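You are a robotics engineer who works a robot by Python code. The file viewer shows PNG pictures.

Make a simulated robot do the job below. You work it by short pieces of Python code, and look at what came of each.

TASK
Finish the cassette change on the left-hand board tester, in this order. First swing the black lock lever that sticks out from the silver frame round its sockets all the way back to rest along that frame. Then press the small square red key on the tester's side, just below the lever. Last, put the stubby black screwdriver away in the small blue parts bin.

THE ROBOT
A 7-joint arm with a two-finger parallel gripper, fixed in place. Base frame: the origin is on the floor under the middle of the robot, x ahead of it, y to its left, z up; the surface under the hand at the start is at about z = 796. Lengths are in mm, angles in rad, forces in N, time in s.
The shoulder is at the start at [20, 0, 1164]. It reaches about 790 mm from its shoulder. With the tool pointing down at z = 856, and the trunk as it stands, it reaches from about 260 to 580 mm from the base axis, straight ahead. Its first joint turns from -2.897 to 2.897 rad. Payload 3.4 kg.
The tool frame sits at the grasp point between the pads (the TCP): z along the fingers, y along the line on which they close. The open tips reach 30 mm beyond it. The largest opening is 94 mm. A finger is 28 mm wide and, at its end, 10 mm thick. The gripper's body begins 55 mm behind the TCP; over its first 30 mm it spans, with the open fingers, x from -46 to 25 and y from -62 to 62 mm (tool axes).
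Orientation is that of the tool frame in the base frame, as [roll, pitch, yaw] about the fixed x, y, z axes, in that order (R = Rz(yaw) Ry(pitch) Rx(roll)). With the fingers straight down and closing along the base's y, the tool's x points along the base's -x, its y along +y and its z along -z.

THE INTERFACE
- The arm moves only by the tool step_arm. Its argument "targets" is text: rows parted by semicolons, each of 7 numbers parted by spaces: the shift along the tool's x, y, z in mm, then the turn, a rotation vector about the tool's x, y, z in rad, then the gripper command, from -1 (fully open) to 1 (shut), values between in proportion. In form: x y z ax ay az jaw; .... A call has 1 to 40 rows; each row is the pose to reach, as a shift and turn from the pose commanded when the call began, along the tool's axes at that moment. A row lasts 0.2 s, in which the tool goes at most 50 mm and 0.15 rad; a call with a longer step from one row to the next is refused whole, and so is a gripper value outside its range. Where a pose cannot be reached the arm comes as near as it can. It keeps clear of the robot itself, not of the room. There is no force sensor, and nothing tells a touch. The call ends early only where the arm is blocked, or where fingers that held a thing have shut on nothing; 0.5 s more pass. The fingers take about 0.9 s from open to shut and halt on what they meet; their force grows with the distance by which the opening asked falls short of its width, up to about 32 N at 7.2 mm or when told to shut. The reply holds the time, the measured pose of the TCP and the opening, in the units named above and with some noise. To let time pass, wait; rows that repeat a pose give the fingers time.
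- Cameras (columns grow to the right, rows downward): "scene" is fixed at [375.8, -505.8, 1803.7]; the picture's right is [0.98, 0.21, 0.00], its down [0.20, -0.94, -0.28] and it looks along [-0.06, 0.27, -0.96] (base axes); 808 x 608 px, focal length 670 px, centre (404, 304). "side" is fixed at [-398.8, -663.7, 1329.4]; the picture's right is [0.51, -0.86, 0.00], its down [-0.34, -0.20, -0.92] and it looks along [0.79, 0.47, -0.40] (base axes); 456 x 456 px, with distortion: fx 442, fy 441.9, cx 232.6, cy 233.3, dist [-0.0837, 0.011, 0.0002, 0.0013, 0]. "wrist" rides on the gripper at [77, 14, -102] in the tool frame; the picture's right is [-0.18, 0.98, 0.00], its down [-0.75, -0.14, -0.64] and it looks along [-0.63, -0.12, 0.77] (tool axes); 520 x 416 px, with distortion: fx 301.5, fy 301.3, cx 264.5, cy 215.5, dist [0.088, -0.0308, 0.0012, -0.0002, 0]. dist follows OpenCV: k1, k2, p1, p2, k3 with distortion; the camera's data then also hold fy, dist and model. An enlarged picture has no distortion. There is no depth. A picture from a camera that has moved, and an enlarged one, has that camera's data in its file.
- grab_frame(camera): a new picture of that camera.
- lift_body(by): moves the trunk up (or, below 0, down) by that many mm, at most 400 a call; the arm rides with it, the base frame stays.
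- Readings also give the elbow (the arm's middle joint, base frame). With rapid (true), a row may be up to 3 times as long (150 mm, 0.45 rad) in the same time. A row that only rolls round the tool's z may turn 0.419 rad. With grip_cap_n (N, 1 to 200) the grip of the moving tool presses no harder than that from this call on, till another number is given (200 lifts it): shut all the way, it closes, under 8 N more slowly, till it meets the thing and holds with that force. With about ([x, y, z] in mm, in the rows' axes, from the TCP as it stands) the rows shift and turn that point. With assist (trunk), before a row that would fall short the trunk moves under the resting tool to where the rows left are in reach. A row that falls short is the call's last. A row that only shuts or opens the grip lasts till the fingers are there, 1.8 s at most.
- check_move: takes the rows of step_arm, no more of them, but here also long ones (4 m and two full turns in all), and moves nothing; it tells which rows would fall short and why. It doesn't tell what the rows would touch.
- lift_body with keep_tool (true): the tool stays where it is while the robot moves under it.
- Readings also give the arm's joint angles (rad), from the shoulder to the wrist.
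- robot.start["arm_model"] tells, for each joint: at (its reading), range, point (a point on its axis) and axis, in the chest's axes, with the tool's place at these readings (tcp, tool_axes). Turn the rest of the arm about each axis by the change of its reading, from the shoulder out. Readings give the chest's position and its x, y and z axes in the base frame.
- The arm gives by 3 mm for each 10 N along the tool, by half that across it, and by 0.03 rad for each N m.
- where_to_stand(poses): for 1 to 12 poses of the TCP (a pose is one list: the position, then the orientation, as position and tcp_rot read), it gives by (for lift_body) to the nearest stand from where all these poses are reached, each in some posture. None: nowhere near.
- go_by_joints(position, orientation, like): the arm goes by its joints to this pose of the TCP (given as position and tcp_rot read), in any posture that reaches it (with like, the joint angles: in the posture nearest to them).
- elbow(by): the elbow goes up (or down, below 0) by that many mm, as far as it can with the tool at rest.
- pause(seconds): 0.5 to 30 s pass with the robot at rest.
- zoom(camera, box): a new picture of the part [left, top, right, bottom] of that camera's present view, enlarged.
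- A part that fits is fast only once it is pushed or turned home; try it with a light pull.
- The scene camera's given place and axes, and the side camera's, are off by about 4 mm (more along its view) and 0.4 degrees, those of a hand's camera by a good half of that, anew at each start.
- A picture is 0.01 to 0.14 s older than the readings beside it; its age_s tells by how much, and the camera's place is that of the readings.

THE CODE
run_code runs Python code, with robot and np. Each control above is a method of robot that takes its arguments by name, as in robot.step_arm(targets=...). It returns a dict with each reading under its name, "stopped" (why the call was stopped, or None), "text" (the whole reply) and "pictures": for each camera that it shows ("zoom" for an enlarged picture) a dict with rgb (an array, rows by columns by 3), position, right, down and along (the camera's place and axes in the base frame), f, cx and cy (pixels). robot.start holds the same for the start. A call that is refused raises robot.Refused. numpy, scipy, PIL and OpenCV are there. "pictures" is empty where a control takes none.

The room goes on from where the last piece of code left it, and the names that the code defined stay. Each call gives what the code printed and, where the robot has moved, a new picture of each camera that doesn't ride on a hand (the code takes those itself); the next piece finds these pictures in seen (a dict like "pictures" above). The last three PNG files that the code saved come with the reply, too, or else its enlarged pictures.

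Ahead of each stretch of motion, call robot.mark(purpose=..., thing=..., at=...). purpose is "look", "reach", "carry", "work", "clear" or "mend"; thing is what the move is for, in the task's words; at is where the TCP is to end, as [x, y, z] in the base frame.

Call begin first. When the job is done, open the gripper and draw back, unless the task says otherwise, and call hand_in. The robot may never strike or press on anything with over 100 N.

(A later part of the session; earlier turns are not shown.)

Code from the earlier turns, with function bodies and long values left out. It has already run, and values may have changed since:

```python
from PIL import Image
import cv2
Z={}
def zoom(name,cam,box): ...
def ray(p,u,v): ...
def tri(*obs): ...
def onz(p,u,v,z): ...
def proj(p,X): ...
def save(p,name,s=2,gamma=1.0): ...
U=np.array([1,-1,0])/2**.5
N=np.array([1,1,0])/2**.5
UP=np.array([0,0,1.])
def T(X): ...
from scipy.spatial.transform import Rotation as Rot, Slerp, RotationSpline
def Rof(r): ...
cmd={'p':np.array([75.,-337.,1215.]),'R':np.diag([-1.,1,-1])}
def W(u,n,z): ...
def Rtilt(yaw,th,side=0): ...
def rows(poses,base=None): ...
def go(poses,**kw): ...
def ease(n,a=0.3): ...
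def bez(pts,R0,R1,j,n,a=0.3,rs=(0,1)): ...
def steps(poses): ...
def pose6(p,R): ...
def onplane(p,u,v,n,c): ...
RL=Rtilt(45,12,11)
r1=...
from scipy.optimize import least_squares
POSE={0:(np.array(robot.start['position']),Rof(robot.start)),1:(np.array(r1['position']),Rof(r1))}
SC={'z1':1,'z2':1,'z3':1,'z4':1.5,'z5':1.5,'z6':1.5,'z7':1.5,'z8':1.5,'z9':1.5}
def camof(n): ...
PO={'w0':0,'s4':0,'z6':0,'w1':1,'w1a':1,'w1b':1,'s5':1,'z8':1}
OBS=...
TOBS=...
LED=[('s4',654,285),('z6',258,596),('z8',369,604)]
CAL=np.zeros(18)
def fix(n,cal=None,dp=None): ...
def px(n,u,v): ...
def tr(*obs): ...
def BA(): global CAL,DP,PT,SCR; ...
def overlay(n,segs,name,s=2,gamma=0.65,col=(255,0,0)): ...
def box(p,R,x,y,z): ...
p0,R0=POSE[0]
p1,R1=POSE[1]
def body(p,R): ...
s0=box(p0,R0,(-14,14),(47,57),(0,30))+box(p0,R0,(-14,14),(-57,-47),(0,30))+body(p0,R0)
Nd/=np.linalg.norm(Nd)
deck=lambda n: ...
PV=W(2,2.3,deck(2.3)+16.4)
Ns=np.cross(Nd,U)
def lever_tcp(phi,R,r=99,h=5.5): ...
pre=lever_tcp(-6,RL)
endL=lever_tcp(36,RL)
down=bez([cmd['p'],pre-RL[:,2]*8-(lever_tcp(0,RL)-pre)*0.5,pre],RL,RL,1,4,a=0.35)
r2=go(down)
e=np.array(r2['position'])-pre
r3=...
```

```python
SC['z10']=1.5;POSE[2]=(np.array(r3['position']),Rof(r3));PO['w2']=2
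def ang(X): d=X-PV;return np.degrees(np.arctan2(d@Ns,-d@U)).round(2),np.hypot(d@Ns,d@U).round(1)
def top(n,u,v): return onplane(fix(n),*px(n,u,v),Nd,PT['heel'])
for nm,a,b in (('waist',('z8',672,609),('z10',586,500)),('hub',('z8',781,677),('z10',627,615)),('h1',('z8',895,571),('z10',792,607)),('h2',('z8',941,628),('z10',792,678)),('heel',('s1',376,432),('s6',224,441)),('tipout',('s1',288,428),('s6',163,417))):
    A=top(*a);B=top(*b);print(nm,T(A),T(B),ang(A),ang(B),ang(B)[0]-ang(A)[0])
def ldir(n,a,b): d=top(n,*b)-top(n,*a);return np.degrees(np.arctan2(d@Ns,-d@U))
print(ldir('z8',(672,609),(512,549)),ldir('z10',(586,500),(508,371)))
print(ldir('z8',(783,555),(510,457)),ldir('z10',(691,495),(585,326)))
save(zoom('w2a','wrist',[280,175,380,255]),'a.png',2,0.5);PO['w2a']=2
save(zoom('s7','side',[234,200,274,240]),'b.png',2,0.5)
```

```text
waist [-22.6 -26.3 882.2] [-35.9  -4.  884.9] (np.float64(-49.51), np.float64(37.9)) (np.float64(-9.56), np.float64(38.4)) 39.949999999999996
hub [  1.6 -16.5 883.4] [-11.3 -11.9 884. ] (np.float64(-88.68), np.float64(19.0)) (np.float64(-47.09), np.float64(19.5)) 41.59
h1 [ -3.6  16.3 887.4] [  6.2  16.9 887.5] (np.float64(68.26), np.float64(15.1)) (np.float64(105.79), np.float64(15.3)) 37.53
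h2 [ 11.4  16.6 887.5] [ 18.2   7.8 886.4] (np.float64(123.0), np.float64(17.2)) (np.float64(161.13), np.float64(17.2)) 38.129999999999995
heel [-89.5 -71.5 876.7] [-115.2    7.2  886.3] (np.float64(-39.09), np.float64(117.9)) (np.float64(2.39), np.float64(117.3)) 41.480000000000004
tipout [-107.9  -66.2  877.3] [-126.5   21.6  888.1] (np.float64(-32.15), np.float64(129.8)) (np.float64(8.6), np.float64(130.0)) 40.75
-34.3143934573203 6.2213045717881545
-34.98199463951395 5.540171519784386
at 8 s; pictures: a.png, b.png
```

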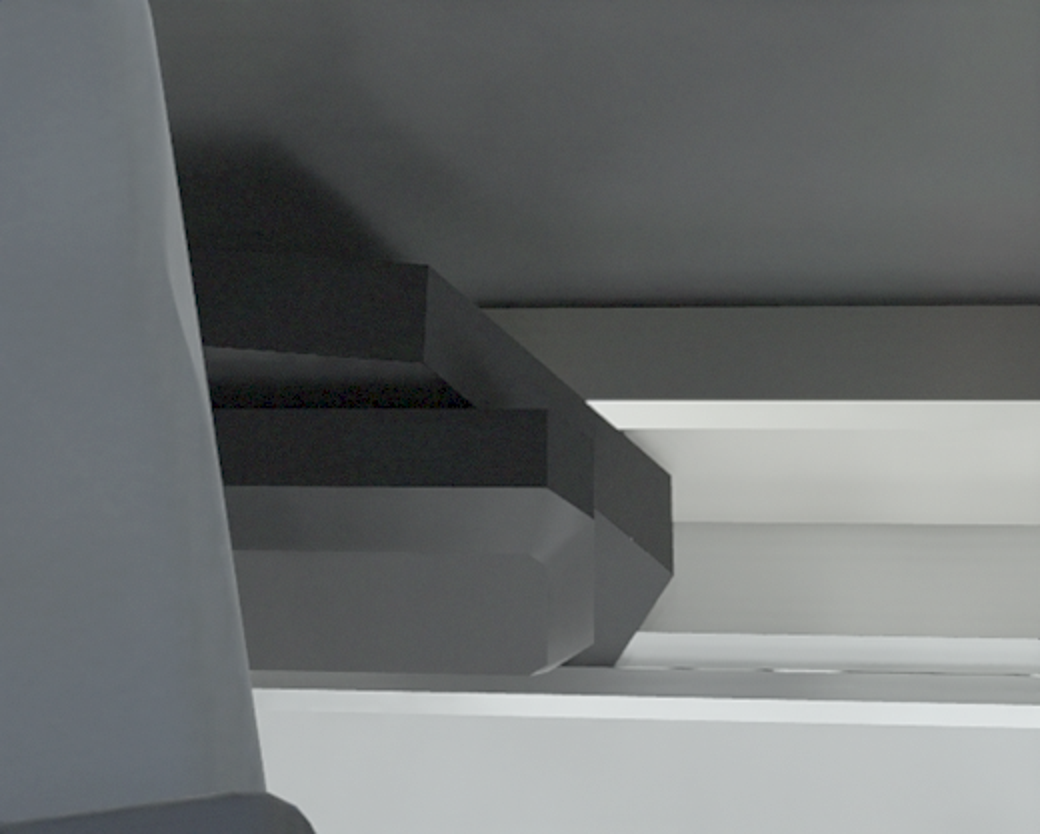

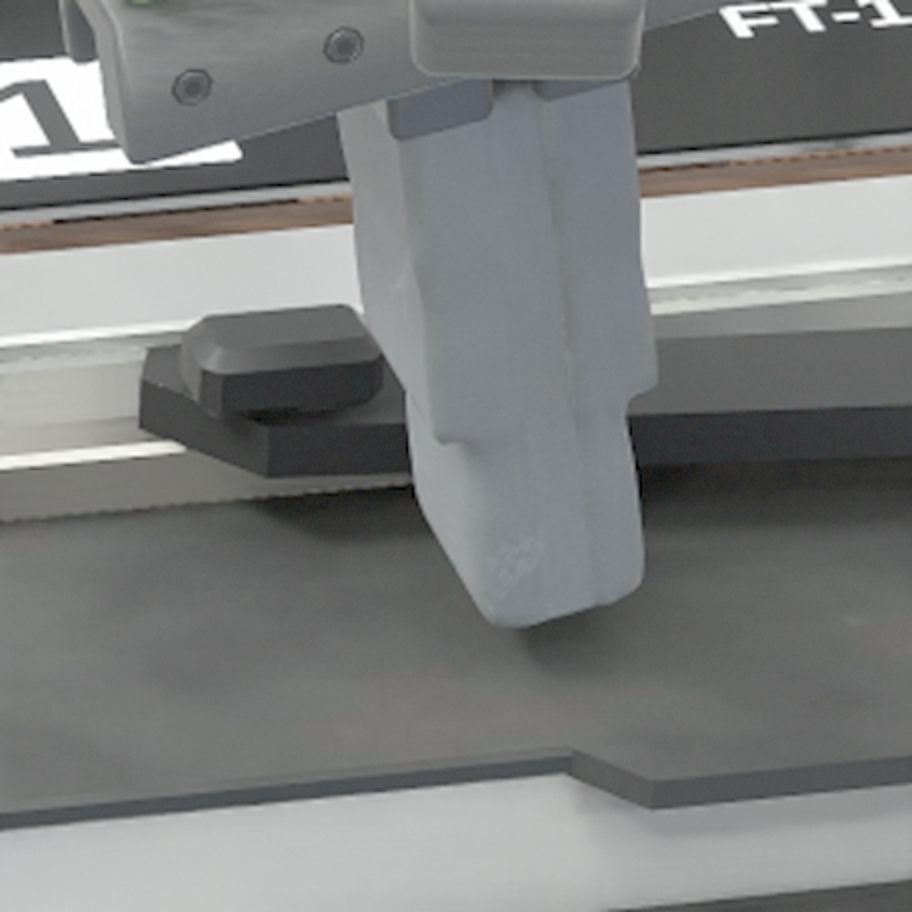

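```python
RK=Rtilt(45,30,11);edge=np.array([-13.6,0,29.2])
KC=W(-57,-53,823.3);off=np.array([0.4,0.3,1.8])
touch=KC-RK@edge-off;preK=touch-N*12
path=bez([cmd['p'],W(-88,-95,915),W(-64,-116,862),preK],RL,RK,1,9,a=0.3)
Fp=np.array([[x,y,z] for x in(-14,0,14) for y in(-10,10) for z in np.linspace(-30,30,31)])
def clr(p,R):
    Q=np.array([T(q) for q in p+Fp@R.T]);dn=np.maximum(0,-55-Q[:,1]);dz=np.maximum(0,Q[:,2]-deck(np.maximum(Q[:,1],-55)))
    return np.hypot(dn,dz).min().round(1)
print([clr(p,R) for p,R,j in path],steps(path))
c=robot.check_move(targets=rows(path+[(touch+N*8,RK,1)]))['text'];print(c)
if 'every row' in c and min(clr(p,R) for p,R,j in path)>3:
    robot.mark(purpose='reach',thing='small square red key',at=preK.round(1).tolist())
    r4=go(path)
    POSE[3]=(np.array(r4['position']),Rof(r4));print('edge',T(POSE[3][0]+POSE[3][1]@edge))
    Z['w3']=robot.grab_frame(camera='wrist')['pictures']['wrist'];save(Z['w3'],'a.png',2,0.6);PO['w3']=3
    save(zoom('z11','scene',[535,255,655,355]),'b.png',1.5,0.6);SC['z11']=1.5
    save(zoom('s8','side',[232,196,308,272]),'c.png',2,0.7)
```

```text
[np.float64(4.5), np.float64(6.9), np.float64(9.8), np.float64(9.8), np.float64(11.5), np.float64(19.4), np.float64(19.6), np.float64(13.5), np.float64(9.7)] (np.float64(18.47740424702464), 0.04463919536178561)
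every row is in reach
time_s: 10.3
position: [556.1, -225.7, 841.3]
tcp_rot: [-2.926, 0.509, -2.246]
opening: 0.0
joint angles: [0.716, 1.417, 0.272, 1.037, -0.262, 0.454, -1.4]
elbow: [268.0, -202.7, 1178.6]
joints allow a turn about the tool's z of: [6.109, -3.665]
trunk travel left (down, up): [-283.0, 102.0]
chest position: [3.1, -0.5, 1162.8]
chest axes: [[1.0, 0.0, -0.0018], [0.0, 1.0, 0.0004], [0.0018, -0.0004, 1.0]]
stopped None err [ 0.1 -0.2  1.7] rot err [-0.0054  0.0038 -0.0013]
edge [-57.  -65.6 823. ]
at 10 s; pictures: scene, side, a.png, b.png, c.png
```

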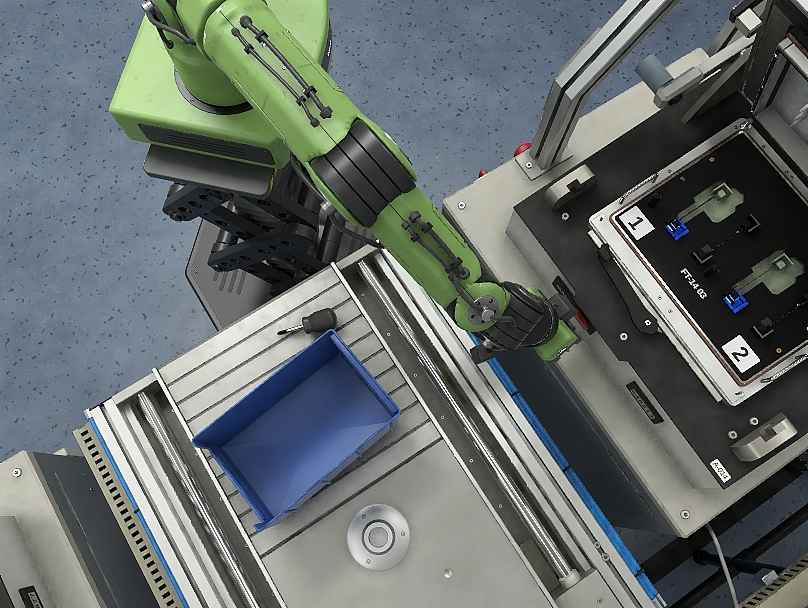

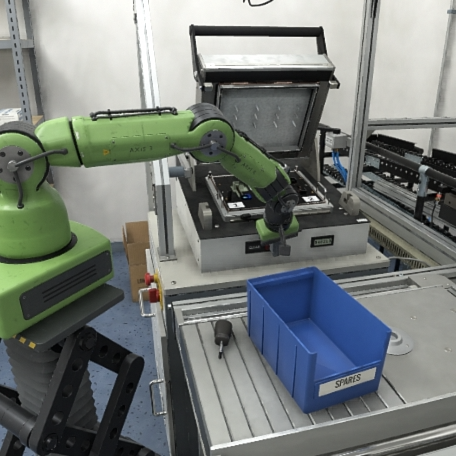

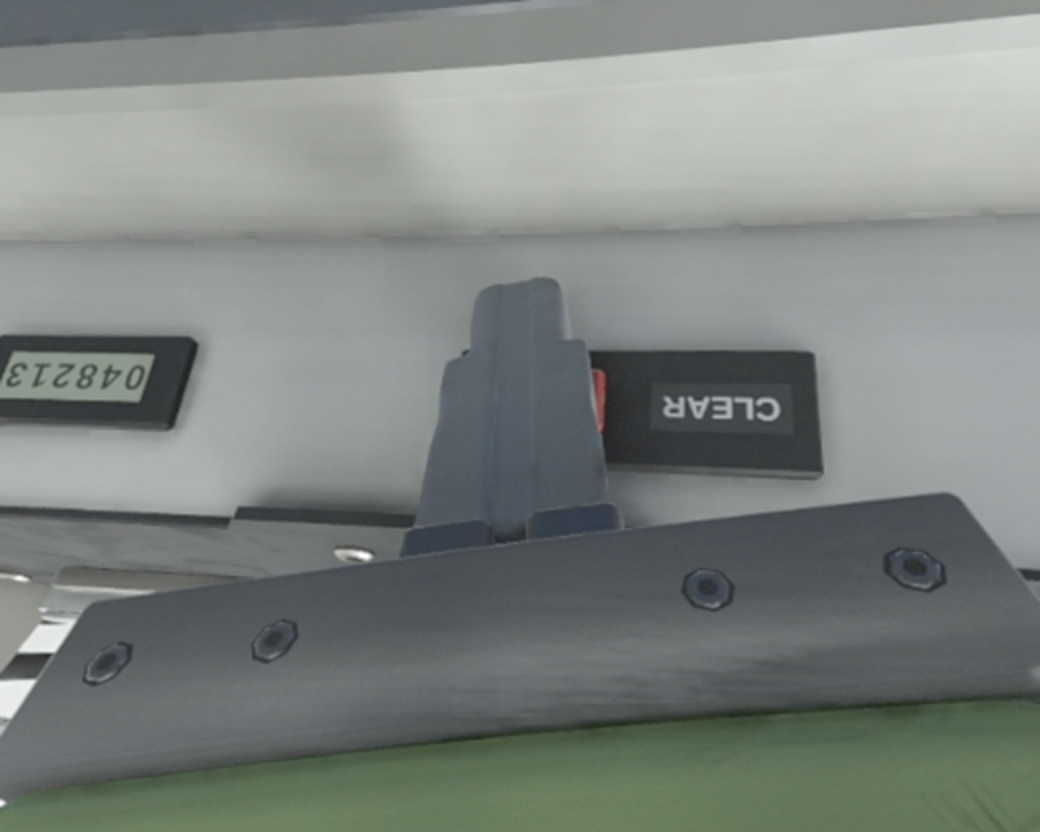

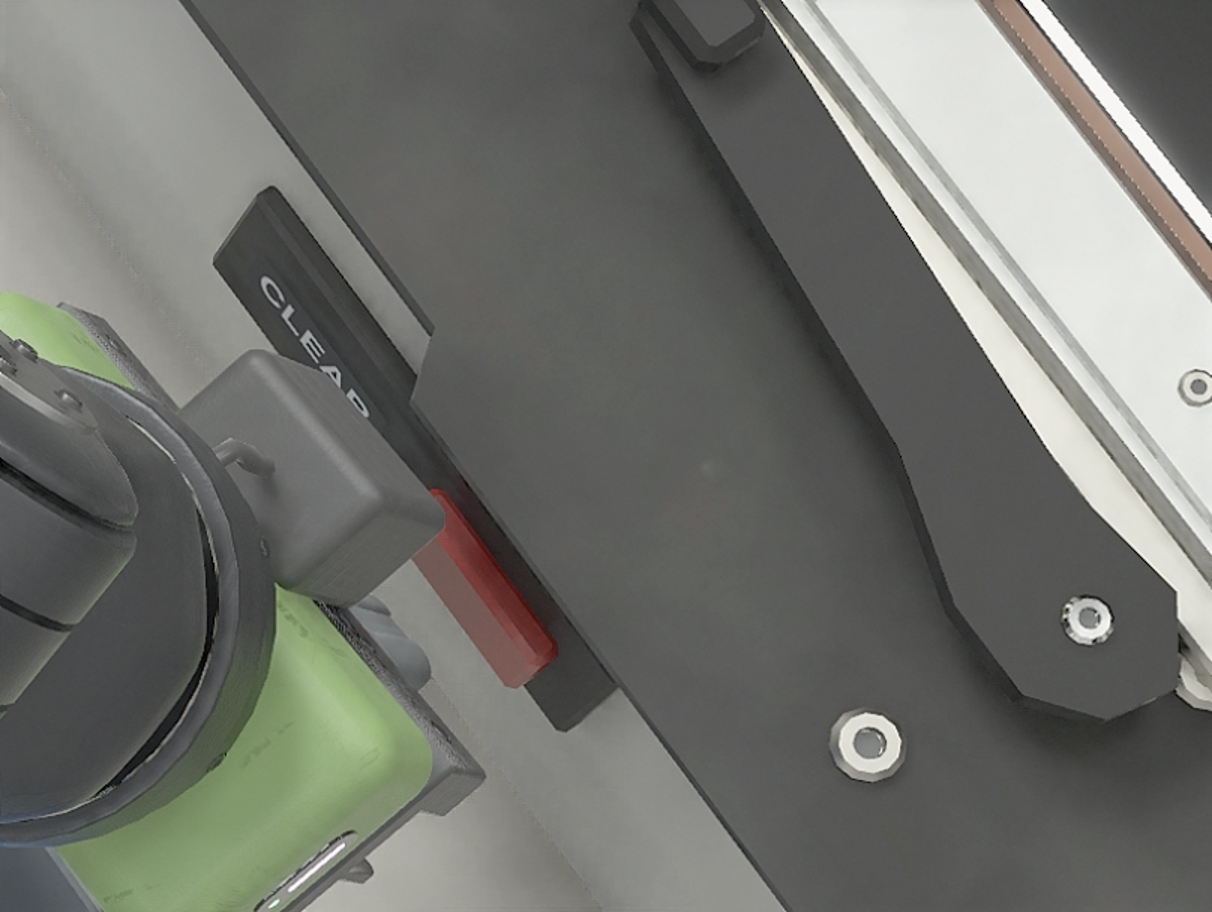

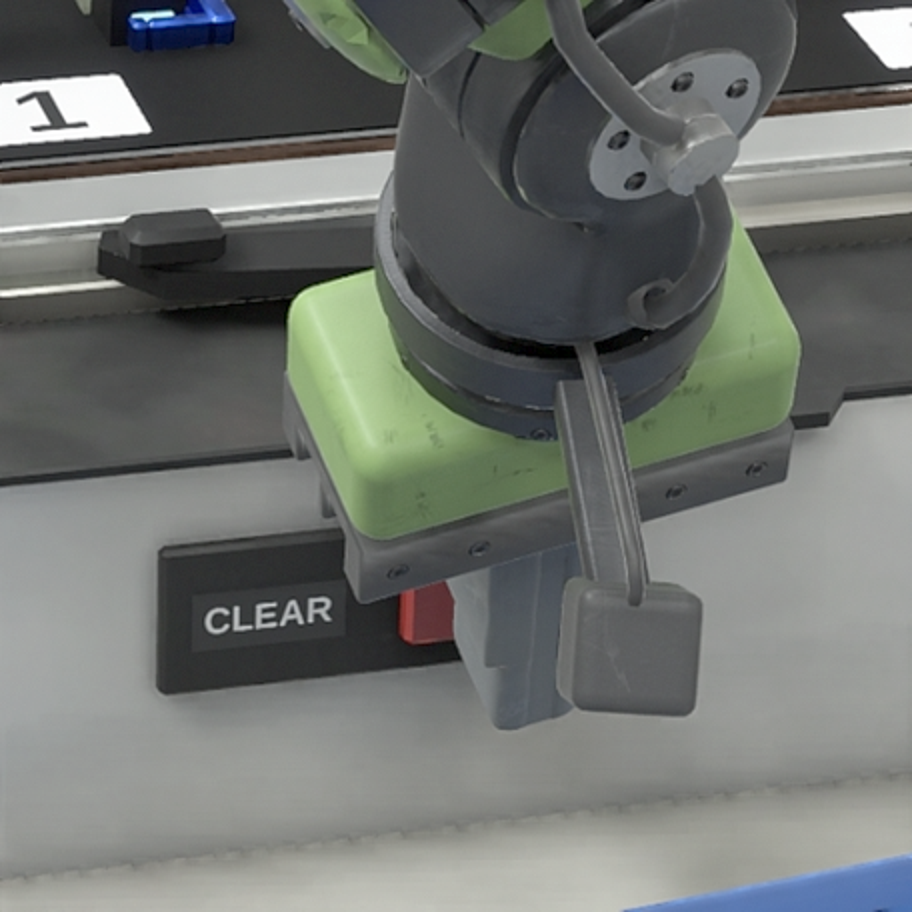

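```python
pk=preK+N*17.8
robot.mark(purpose='work',thing='small square red key',at=pk.round(1).tolist())
r5=go([(preK+N*d,RK,1) for d in (5,11,15,17.8)])
POSE[4]=(np.array(r5['position']),Rof(r5));print('edge',T(POSE[4][0]+POSE[4][1]@edge))
Z['w4']=robot.grab_frame(camera='wrist')['pictures']['wrist'];save(Z['w4'],'a.png',2,0.6);PO['w4']=4
save(zoom('z12','scene',[535,255,655,355]),'b.png',1.5,0.6);SC['z12']=1.5
save(zoom('s9','side',[232,196,308,272]),'c.png',2,0.7)
```

```text
time_s: 11.5
position: [567.0, -214.4, 840.0]
tcp_rot: [-2.923, 0.508, -2.25]
opening: 0.0
joint angles: [0.682, 1.435, 0.281, 0.998, -0.243, 0.461, -1.377]
elbow: [278.8, -196.5, 1176.0]
joints allow a turn about the tool's z of: [6.109, -3.665]
trunk travel left (down, up): [-283.0, 102.0]
chest position: [0.5, -1.2, 1163.4]
chest axes: [[1.0, -0.0003, -0.0009], [0.0003, 1.0, 0.0007], [0.0009, -0.0007, 1.0]]
stopped None err [-1.6 -1.5  0.4] rot err [-0.0005  0.0056  0.0019]
edge [-57.1 -50.  821.7]
at 11 s; pictures: scene, side, a.png, b.png, c.png
```

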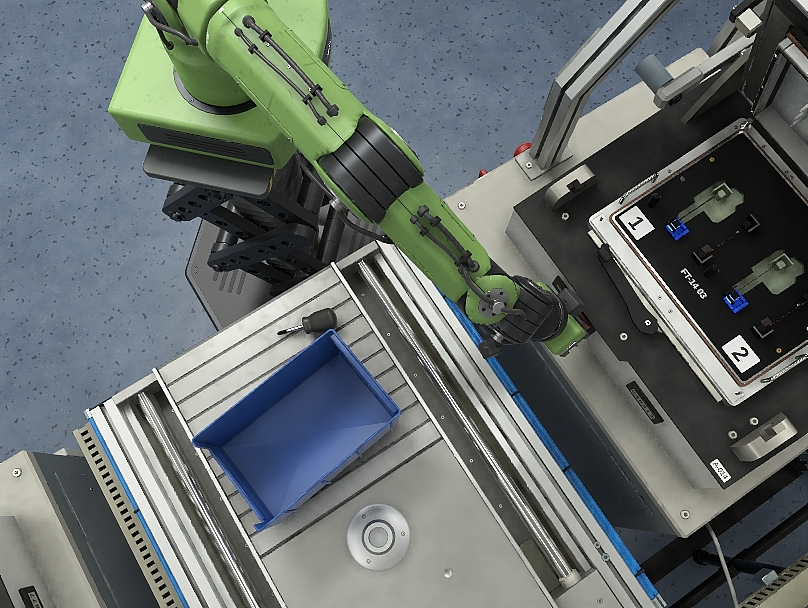

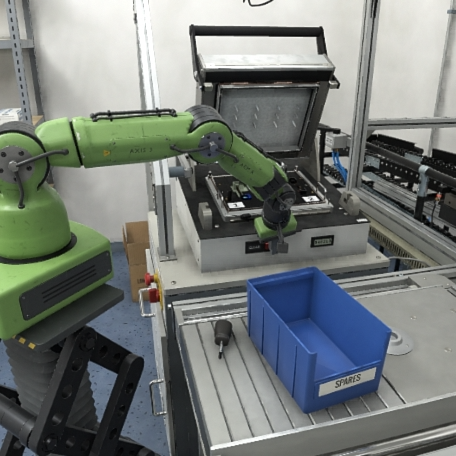

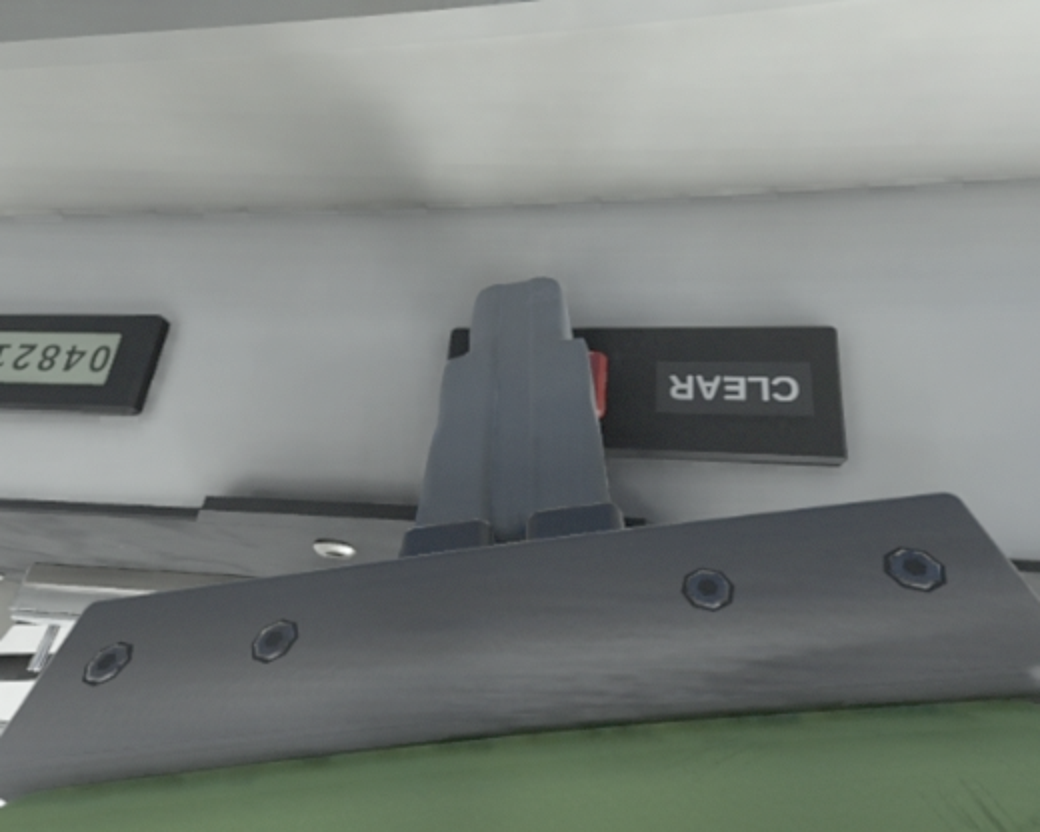

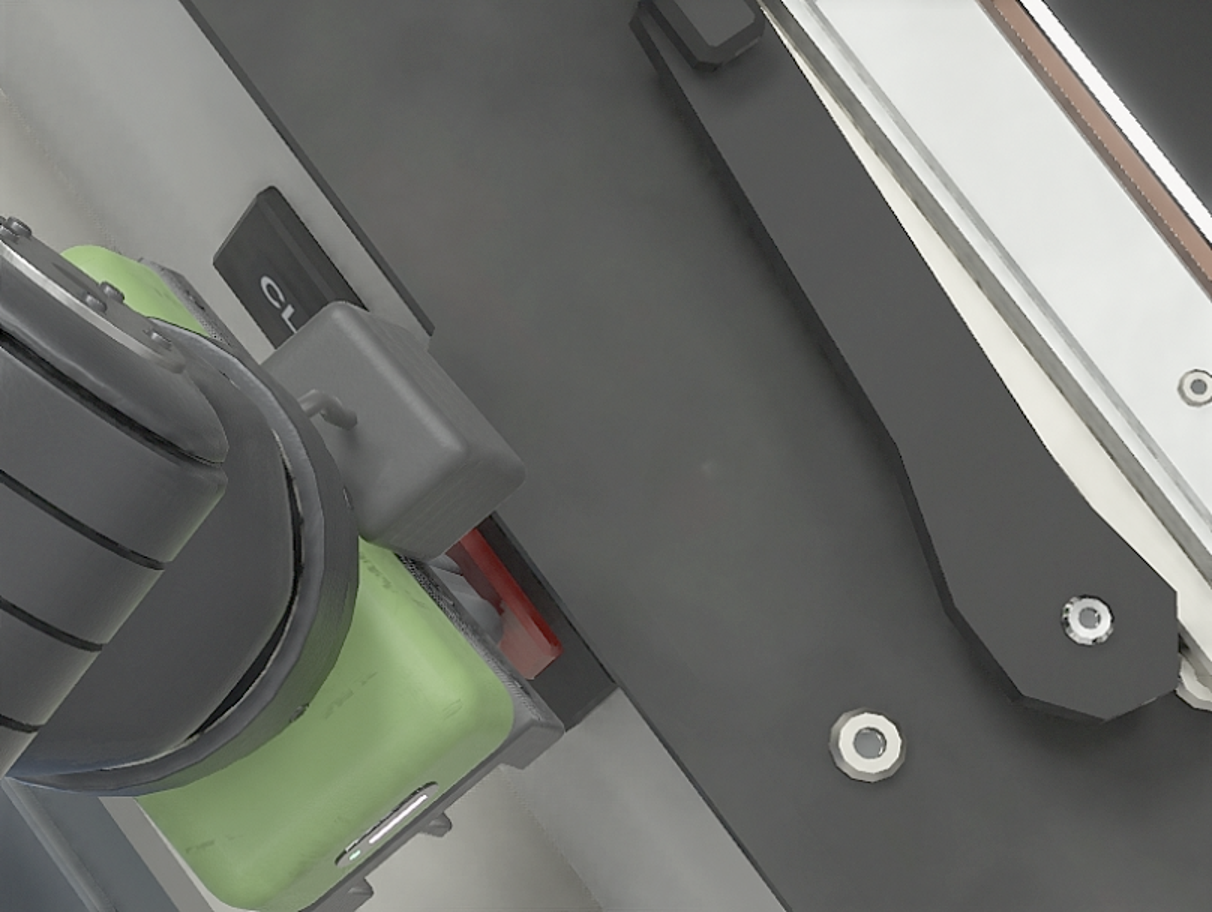

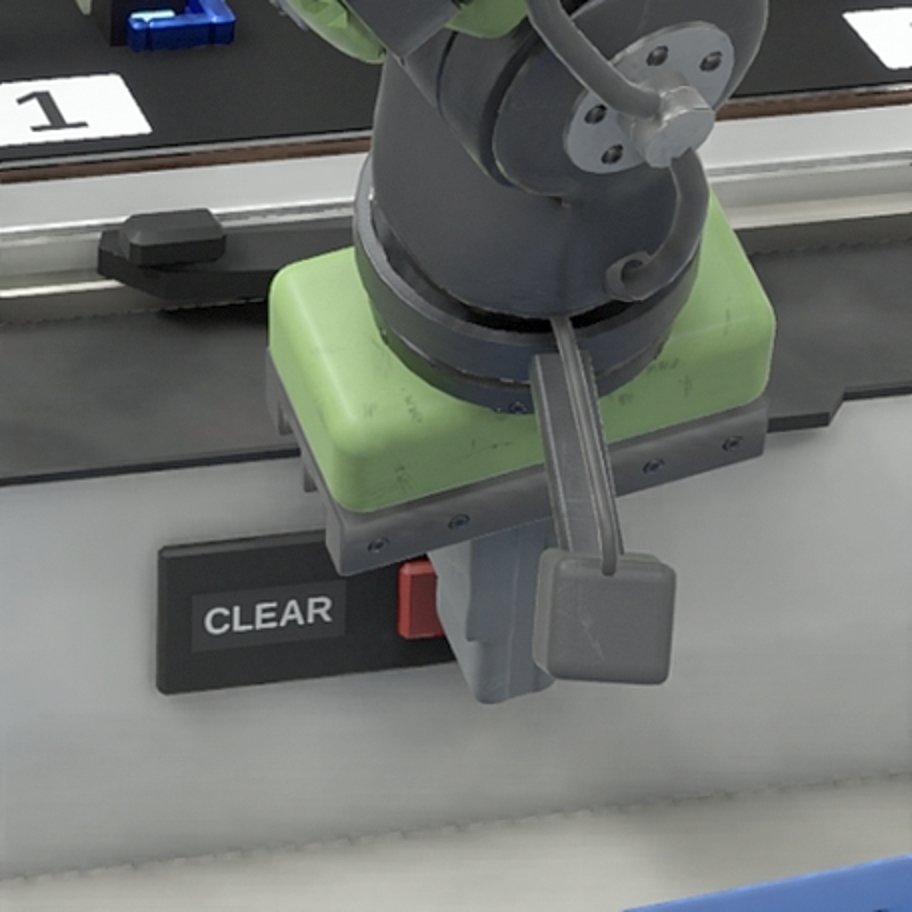

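```python
def crop(n,b,s=8,g=0.6):
    im=Z[n]['rgb'][b[1]:b[3],b[0]:b[2]];im=(255*(im/255.)**g).astype(np.uint8);return cv2.resize(im,None,fx=s,fy=s,interpolation=cv2.INTER_CUBIC)
Image.fromarray(np.vstack([np.hstack([crop('z11',(320,405,390,470)),crop('z12',(320,405,390,470))]),np.hstack([crop('s8',(170,270,240,335)),crop('s9',(170,270,240,335))])])).save('a.png')
for n in('z11','s8'):
    print(n,'px per mm along N',proj(fix(n),PT['keyBR']+N)-proj(fix(n),PT['keyBR']))
def red(n): im=Z[n]['rgb'].astype(float);return im[...,0]-im[...,1]
for n in('s8','s9'):
    c=red(n)[305:330,207:215].mean(1);c=c/c[:5].mean();print(n,305+c.sum())
for n in('z11','z12'):
    m=red(n)[400:480,320:400]>22;ys,xs=np.nonzero(m);print(n,ys.max()+400,xs[ys==ys.max()].mean()+320)
BIN={}
for k,o in {'b1':[('z3',478,114),('s3',393,604),('w0',596,331)],'b2':[('z3',640,308),('s3',620,561),('w0',511,461)],'b3':[('z3',151,376),('s3',606,853),('w0',276,184)],'b4':[('z3',308,588),('s3',879,775),('w0',236,356)],'f2':[('z3',612,332),('s3',600,735),('w0',510,379)],'f1':[('z3',497,171),('w0',547,316)],'foot1':[('s2',757,436),('w0',572,256)]}.items():
    BIN[k],e=tr(*o);print(k,BIN[k],e)
print('shank',tr(('z7',548,424),('s2',428,503),('w0',604,194)),'tip',PT['sdtip'])
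print('blacktip',tr(('z7',395,467),('s2',414,628)))
for nm,uv in dict(end=(857,350),t1=(775,253),t2=(660,290),b1=(835,447),b2=(700,479),n1=(548,336),n2=(590,495)).items():
    print(nm,onz(fix('z7'),*px('z7',*uv),812))
print('table',tr(('z7',983,160),('s2',312,258)),tr(('z7',1081,315),('s2',490,230)),tr(('z7',1180,465),('s2',664,207)),tr(('z7',886,14),('s2',131,286)))
```

```text
z11 px per mm along N [ 3.20662373 -2.09624779]
s8 px per mm along N [-0.74018366 -0.91659946]
s8 322.3682432432432
s9 318.7115666178624
z11 457 342.5
z12 447 348.5
b1 [ 237.8 -315.2  921.9] [0.4, 0.7, 0.8]
b2 [ 354.3 -404.6  921.7] [0.6, 0.7, 0.6]
b3 [  97.4 -498.7  922.1] [0.2, 1.6, 1.6]
b4 [ 211.8 -586.7  922.1] [1.1, 1.1, 1.4]
f2 [ 339.2 -407.6  810.1] [3.0, 2.6, 4.8]
f1 [ 247.8 -345.   875.5] [8.5, 8.5]
foot1 [ 230.9 -326.1  800.9] [0.2, 0.2]
shank (array([ 178.3, -295. ,  810.2]), [1.6, 0.7, 2.0]) tip [ 139.72357129 -315.080408    805.316194  ]
blacktip (array([ 153.4, -308.1,  807.1]), [0.3, 0.3])
end [ 225.2 -273.1  812. ]
t1 [ 207.6 -259.7  812. ]
t2 [ 190.2 -270.1  812. ]
b1 [ 225.6 -290.2  812. ]
b2 [ 204.9 -300.4  812. ]
n1 [ 173.8 -281.9  812. ]
n2 [ 187.7 -307.   812. ]
table (array([ 236.5, -233.5,  799.7]), [0.6, 0.6]) (array([ 259.2, -256.5,  800.2]), [0.3, 0.3]) (array([ 281.7, -278.6,  799.8]), [0.6, 0.6]) (array([ 213.8, -211.2,  799.4]), [0.4, 0.4])
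at 11 s; pictures: a.png
```

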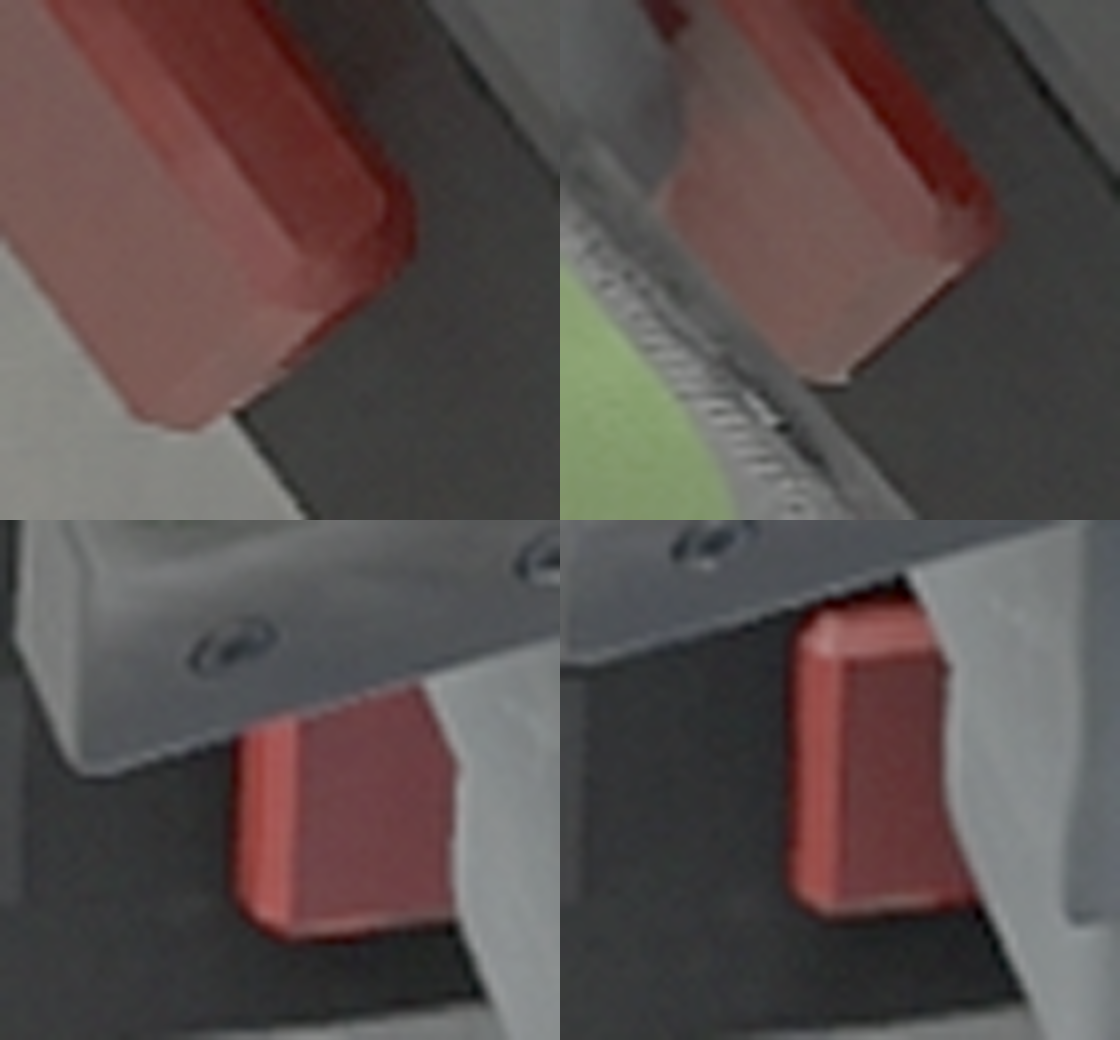

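```python
print('rail',tr(('z5',236,490),('s3',135,689),('w0',833,242)),tr(('z5',70,581),('s3',168,752),('w0',738,181)))
bc=np.mean([BIN[k] for k in('b1','b2','b3','b4')],0);ba=(BIN['b1']+BIN['b2']-BIN['b3']-BIN['b4']);ba[2]=0;BL=np.linalg.norm(ba)/4;ba/=np.linalg.norm(ba);bb=np.cross(UP,ba)
BW=((BIN['b1']+BIN['b3']-BIN['b2']-BIN['b4'])@bb)/4+1.5;BL+=1.5
print(bc,BL,BW,np.degrees(np.arctan2(ba[1],ba[0])))
def cloud(x,y,z,s=4):
    g=[np.linspace(a,b,max(2,int((b-a)/s)+1)) for a,b in(x,y,z)];G=np.stack(np.meshgrid(*g,indexing='ij'),-1)
    m=np.ones(G.shape[:3],bool);m[1:-1,1:-1,1:-1]=False;return G[m]
def hand(op):
    h=op/2
    return np.vstack([cloud((-14,14),(h,h+10),(0,30)),cloud((-14,14),(-h-10,-h),(0,30)),cloud((-15,15),(h,h+15),(-55,0)),cloud((-15,15),(-h-15,-h),(-55,0)),cloud((-24,24),(-48,48),(-106,-55)),cloud((-52,-24),(-18,18),(-115,-72)),cloud((62,105),(-6,36),(-135,-90)),cloud((-42,42),(-42,42),(-250,-106),8)])
def binclr(Q):
    s=np.abs((Q-bc)@ba);t=np.abs((Q-bc)@bb);sg=(Q-bc)@ba
    def bd(a,b,c): return np.sqrt(np.maximum(a,0)**2+np.maximum(b,0)**2+np.maximum(c,0)**2)
    sidew=bd(s-BL,np.abs(t-(BW-1.5))-2.5,Q[:,2]-922)
    back=bd(np.abs(sg-(BL-5))-5,t-BW,Q[:,2]-922);front=bd(np.abs(sg+BL-6)-6,t-BW,Q[:,2]-875)
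    return np.minimum(np.minimum(sidew,back),front).min().round(1)
jaw=lambda op:1-2*op/94
opn=lambda j:(1-j)*47
A_=np.array([np.cos(np.radians(26)),np.sin(np.radians(26)),0]);B_=np.cross(UP,A_)
HC=np.array([204,-282.7,813.])
def grasp(th,sd_,op=52,db=1.5,zmin=800.5):
    R=Rtilt(26,th,sd_);H=hand(op)@R.T;z=zmin-H[:,2].min();k=(z-HC[2])/-R[2,2]
    p=HC+db*B_-R[:,2]*k;return p,R,k
for th in(15,20,25):
    for sd_ in(0,3,5,8):
        p,R,k=grasp(th,sd_);print(th,sd_,p.round(1),'handle centre at tool z',k.round(1),'clear',binclr(p+hand(52)@R.T))
```

```text
rail (array([282.9, -84.4, 763.8]), [3.2, 0.5, 3.6]) (array([ 193.5, -184.2,  801.6]), [1.0, 0.9, 1.7])
[ 225.325 -451.3    921.95 ] 117.0680995127981 74.29447170512977 52.267421184330246
15 0 [ 198.5 -283.7  833.1] handle centre at tool z 20.8 clear 1.5
15 3 [ 197.5 -282.9  834.9] handle centre at tool z 22.7 clear 5.6
15 5 [ 196.9 -282.3  836.1] handle centre at tool z 24.0 clear 7.2
15 8 [ 195.8 -281.2  837.8] handle centre at tool z 25.9 clear 7.7
20 0 [ 196.6 -284.6  833.5] handle centre at tool z 21.8 clear 4.7
20 3 [ 195.5 -283.9  835.3] handle centre at tool z 23.8 clear 7.2
20 5 [ 194.7 -283.3  836.5] handle centre at tool z 25.1 clear 7.5
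20 8 [ 193.5 -282.2  838.2] handle centre at tool z 27.0 clear 8.2
25 0 [ 194.7 -285.6  833.6] handle centre at tool z 22.7 clear 7.1
25 3 [ 193.4 -284.9  835.4] handle centre at tool z 24.8 clear 7.4
25 5 [ 192.5 -284.3  836.6] handle centre at tool z 26.2 clear 7.8
25 8 [ 191.1 -283.4  838.3] handle centre at tool z 28.2 clear 8.7
at 11 s; pictures: none, as the robot has not moved
```

```python
G,RS,k=grasp(24,2,50,1.0);G=G-np.array([0,0,1.5])
preG=G-RS[:,2]*55+B_*4
back=pk-N*35+UP*6
p_a=bez([pk,pk-N*20,back],RK,RK,1,3,a=0.4)
p_b=bez([back,back-N*50+UP*70,[300,-250,985],preG-RS[:,2]*75+B_*5,preG],RK,RS,lambda s:1+(jaw(50)-1)*min(1,s/0.35) if s>0.03 else 1,14,a=0.28)
for p,R,j in p_a+p_b+[(G,RS,jaw(50))]:
    Q=p+hand(opn(j))@R.T;print(p.round(0),round(opn(j)),binclr(Q),Q[:,2].min().round(0),np.hypot(Q[:,0],Q[:,1]).min().round(0))
c=robot.check_move(targets=rows(p_a+p_b+[(G,RS,jaw(50))]))['text'];print(c)
ok='every row' in c and min(binclr(p+hand(opn(j))@R.T) for p,R,j in p_a+p_b)>12 and steps(p_a+p_b)[0]<49
print(ok,steps(p_a+p_b))
if ok:
    robot.mark(purpose='clear',thing='small square red key',at=back.round(1).tolist())
    go(p_a)
    robot.mark(purpose='reach',thing='stubby black screwdriver',at=G.round(1).tolist())
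    r6=go(p_b);POSE[5]=(np.array(r6['position']),Rof(r6))
    Z['w5']=robot.grab_frame(camera='wrist')['pictures']['wrist'];save(Z['w5'],'a.png',2,0.8);PO['w5']=5
    save(zoom('z13','scene',[530,225,710,360]),'b.png',1.5,0.6);SC['z13']=1.5
    save(zoom('s10','side',[150,215,310,375]),'c.png',2,0.7);PO['s10']=5
```

```text
[ 562. -220.  840.] 0 117.7 806.0 481.0
[ 550. -231.  843.] 0 101.2 808.0 478.0
[ 544. -238.  846.] 0 92.2 811.0 477.0
[ 540. -241.  852.] 0 87.6 818.0 476.0
[ 526. -247.  868.] 10 74.4 833.0 468.0
[ 500. -253.  888.] 20 62.2 852.0 451.0
[ 466. -257.  906.] 33 50.7 869.0 428.0
[ 429. -261.  920.] 46 38.7 883.0 403.0
[ 391. -263.  932.] 50 37.8 895.0 379.0
[ 352. -266.  940.] 50 46.8 903.0 356.0
[ 313. -270.  945.] 50 56.7 909.0 335.0
[ 274. -274.  946.] 50 33.7 911.0 316.0
[ 234. -279.  943.] 50 6.9 908.0 301.0
[ 197. -284.  933.] 50 7.8 898.0 291.0
[ 172. -289.  912.] 50 22.5 878.0 284.0
[ 169. -291.  891.] 50 24.2 856.0 284.0
[ 172. -290.  884.] 50 22.6 849.0 284.0
[ 194. -285.  833.] 50 7.8 799.0 290.0
every row is in reach
False (np.float64(39.72915951726738), 0.03509224053610143)
at 11 s; pictures: scene, side
```

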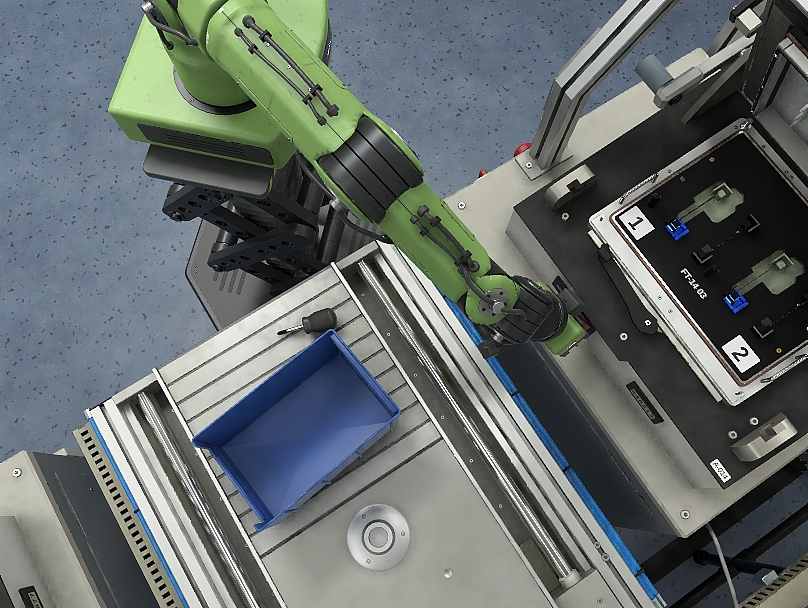

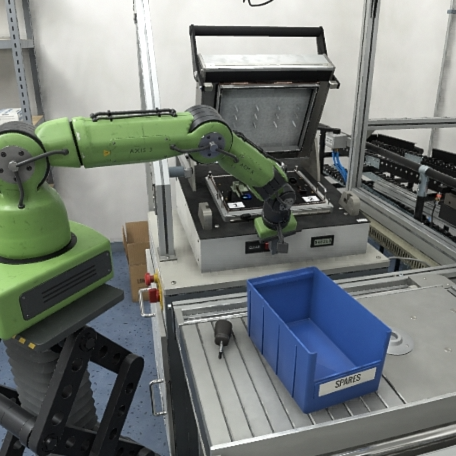

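```python
p_b=bez([back,back+[-50,-20,70],[290,-215,985],preG-RS[:,2]*72+B_*28,preG],RK,RS,lambda s:1+(jaw(50)-1)*min(1,(s+0.05)/0.35) if s>0.05 else 1,14,a=0.28)
pp=p_a+p_b
cl=[binclr(p+hand(opn(j))@R.T) for p,R,j in pp]+[binclr((a[0]+b[0])/2+hand(opn(b[2]))@b[1].T) for a,b in zip(pp,pp[1:])]
c=robot.check_move(targets=rows(pp+[(G,RS,jaw(50))]))['text'];print(c,min(cl),steps(pp))
if 'every row' in c and min(cl)>15 and steps(pp)[0]<49:
    robot.mark(purpose='clear',thing='small square red key',at=back.round(1).tolist())
    go(p_a)
    robot.mark(purpose='reach',thing='stubby black screwdriver',at=G.round(1).tolist())
    r6=go(p_b);POSE[5]=(np.array(r6['position']),Rof(r6))
    Z['w5']=robot.grab_frame(camera='wrist')['pictures']['wrist'];save(Z['w5'],'a.png',2,0.8);PO['w5']=5
    save(zoom('z13','scene',[530,225,710,360]),'b.png',1.5,0.6);SC['z13']=1.5
    save(zoom('s10','side',[150,215,310,375]),'c.png',2,0.7);PO['s10']=5
```

```text
every row is in reach 20.1 (np.float64(40.04111269687379), 0.03509224053610143)
time_s: 12.5
position: [543.8, -238.3, 844.8]
tcp_rot: [-2.919, 0.513, -2.245]
opening: 0.0
joint angles: [0.75, 1.398, 0.258, 1.07, -0.29, 0.445, -1.414]
elbow: [260.2, -213.2, 1184.0]
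joints allow a turn about the tool's z of: [6.109, -3.491]
trunk travel left (down, up): [-283.0, 102.0]
chest position: [1.4, -0.3, 1162.4]
chest axes: [[1.0, 0.0001, -0.0018], [-0.0001, 1.0, 0.0005], [0.0018, -0.0005, 1.0]]
stopped None err [-0.  -0.6 -0.8] rot err [ 0.0011 -0.0003 -0.0013]
time_s: 16.5
position: [173.3, -290.5, 885.2]
tcp_rot: [-3.106, 0.419, -2.667]
opening: 49.7
joint angles: [1.436, 0.951, 0.01, 2.143, -0.405, 0.141, -1.857]
elbow: [58.6, -276.9, 1322.7]
joints allow a turn about the tool's z of: [4.887, -1.047]
trunk travel left (down, up): [-283.0, 102.0]
chest position: [0.5, -0.9, 1163.6]
chest axes: [[1.0, 0.0, -0.0004], [0.0, 1.0, 0.0008], [0.0004, -0.0008, 1.0]]
stopped None err [ 1.4 -0.5  1.7] rot err [-0.0048 -0.0006 -0.0048]
at 16 s; pictures: scene, side, a.png, b.png, c.png
```

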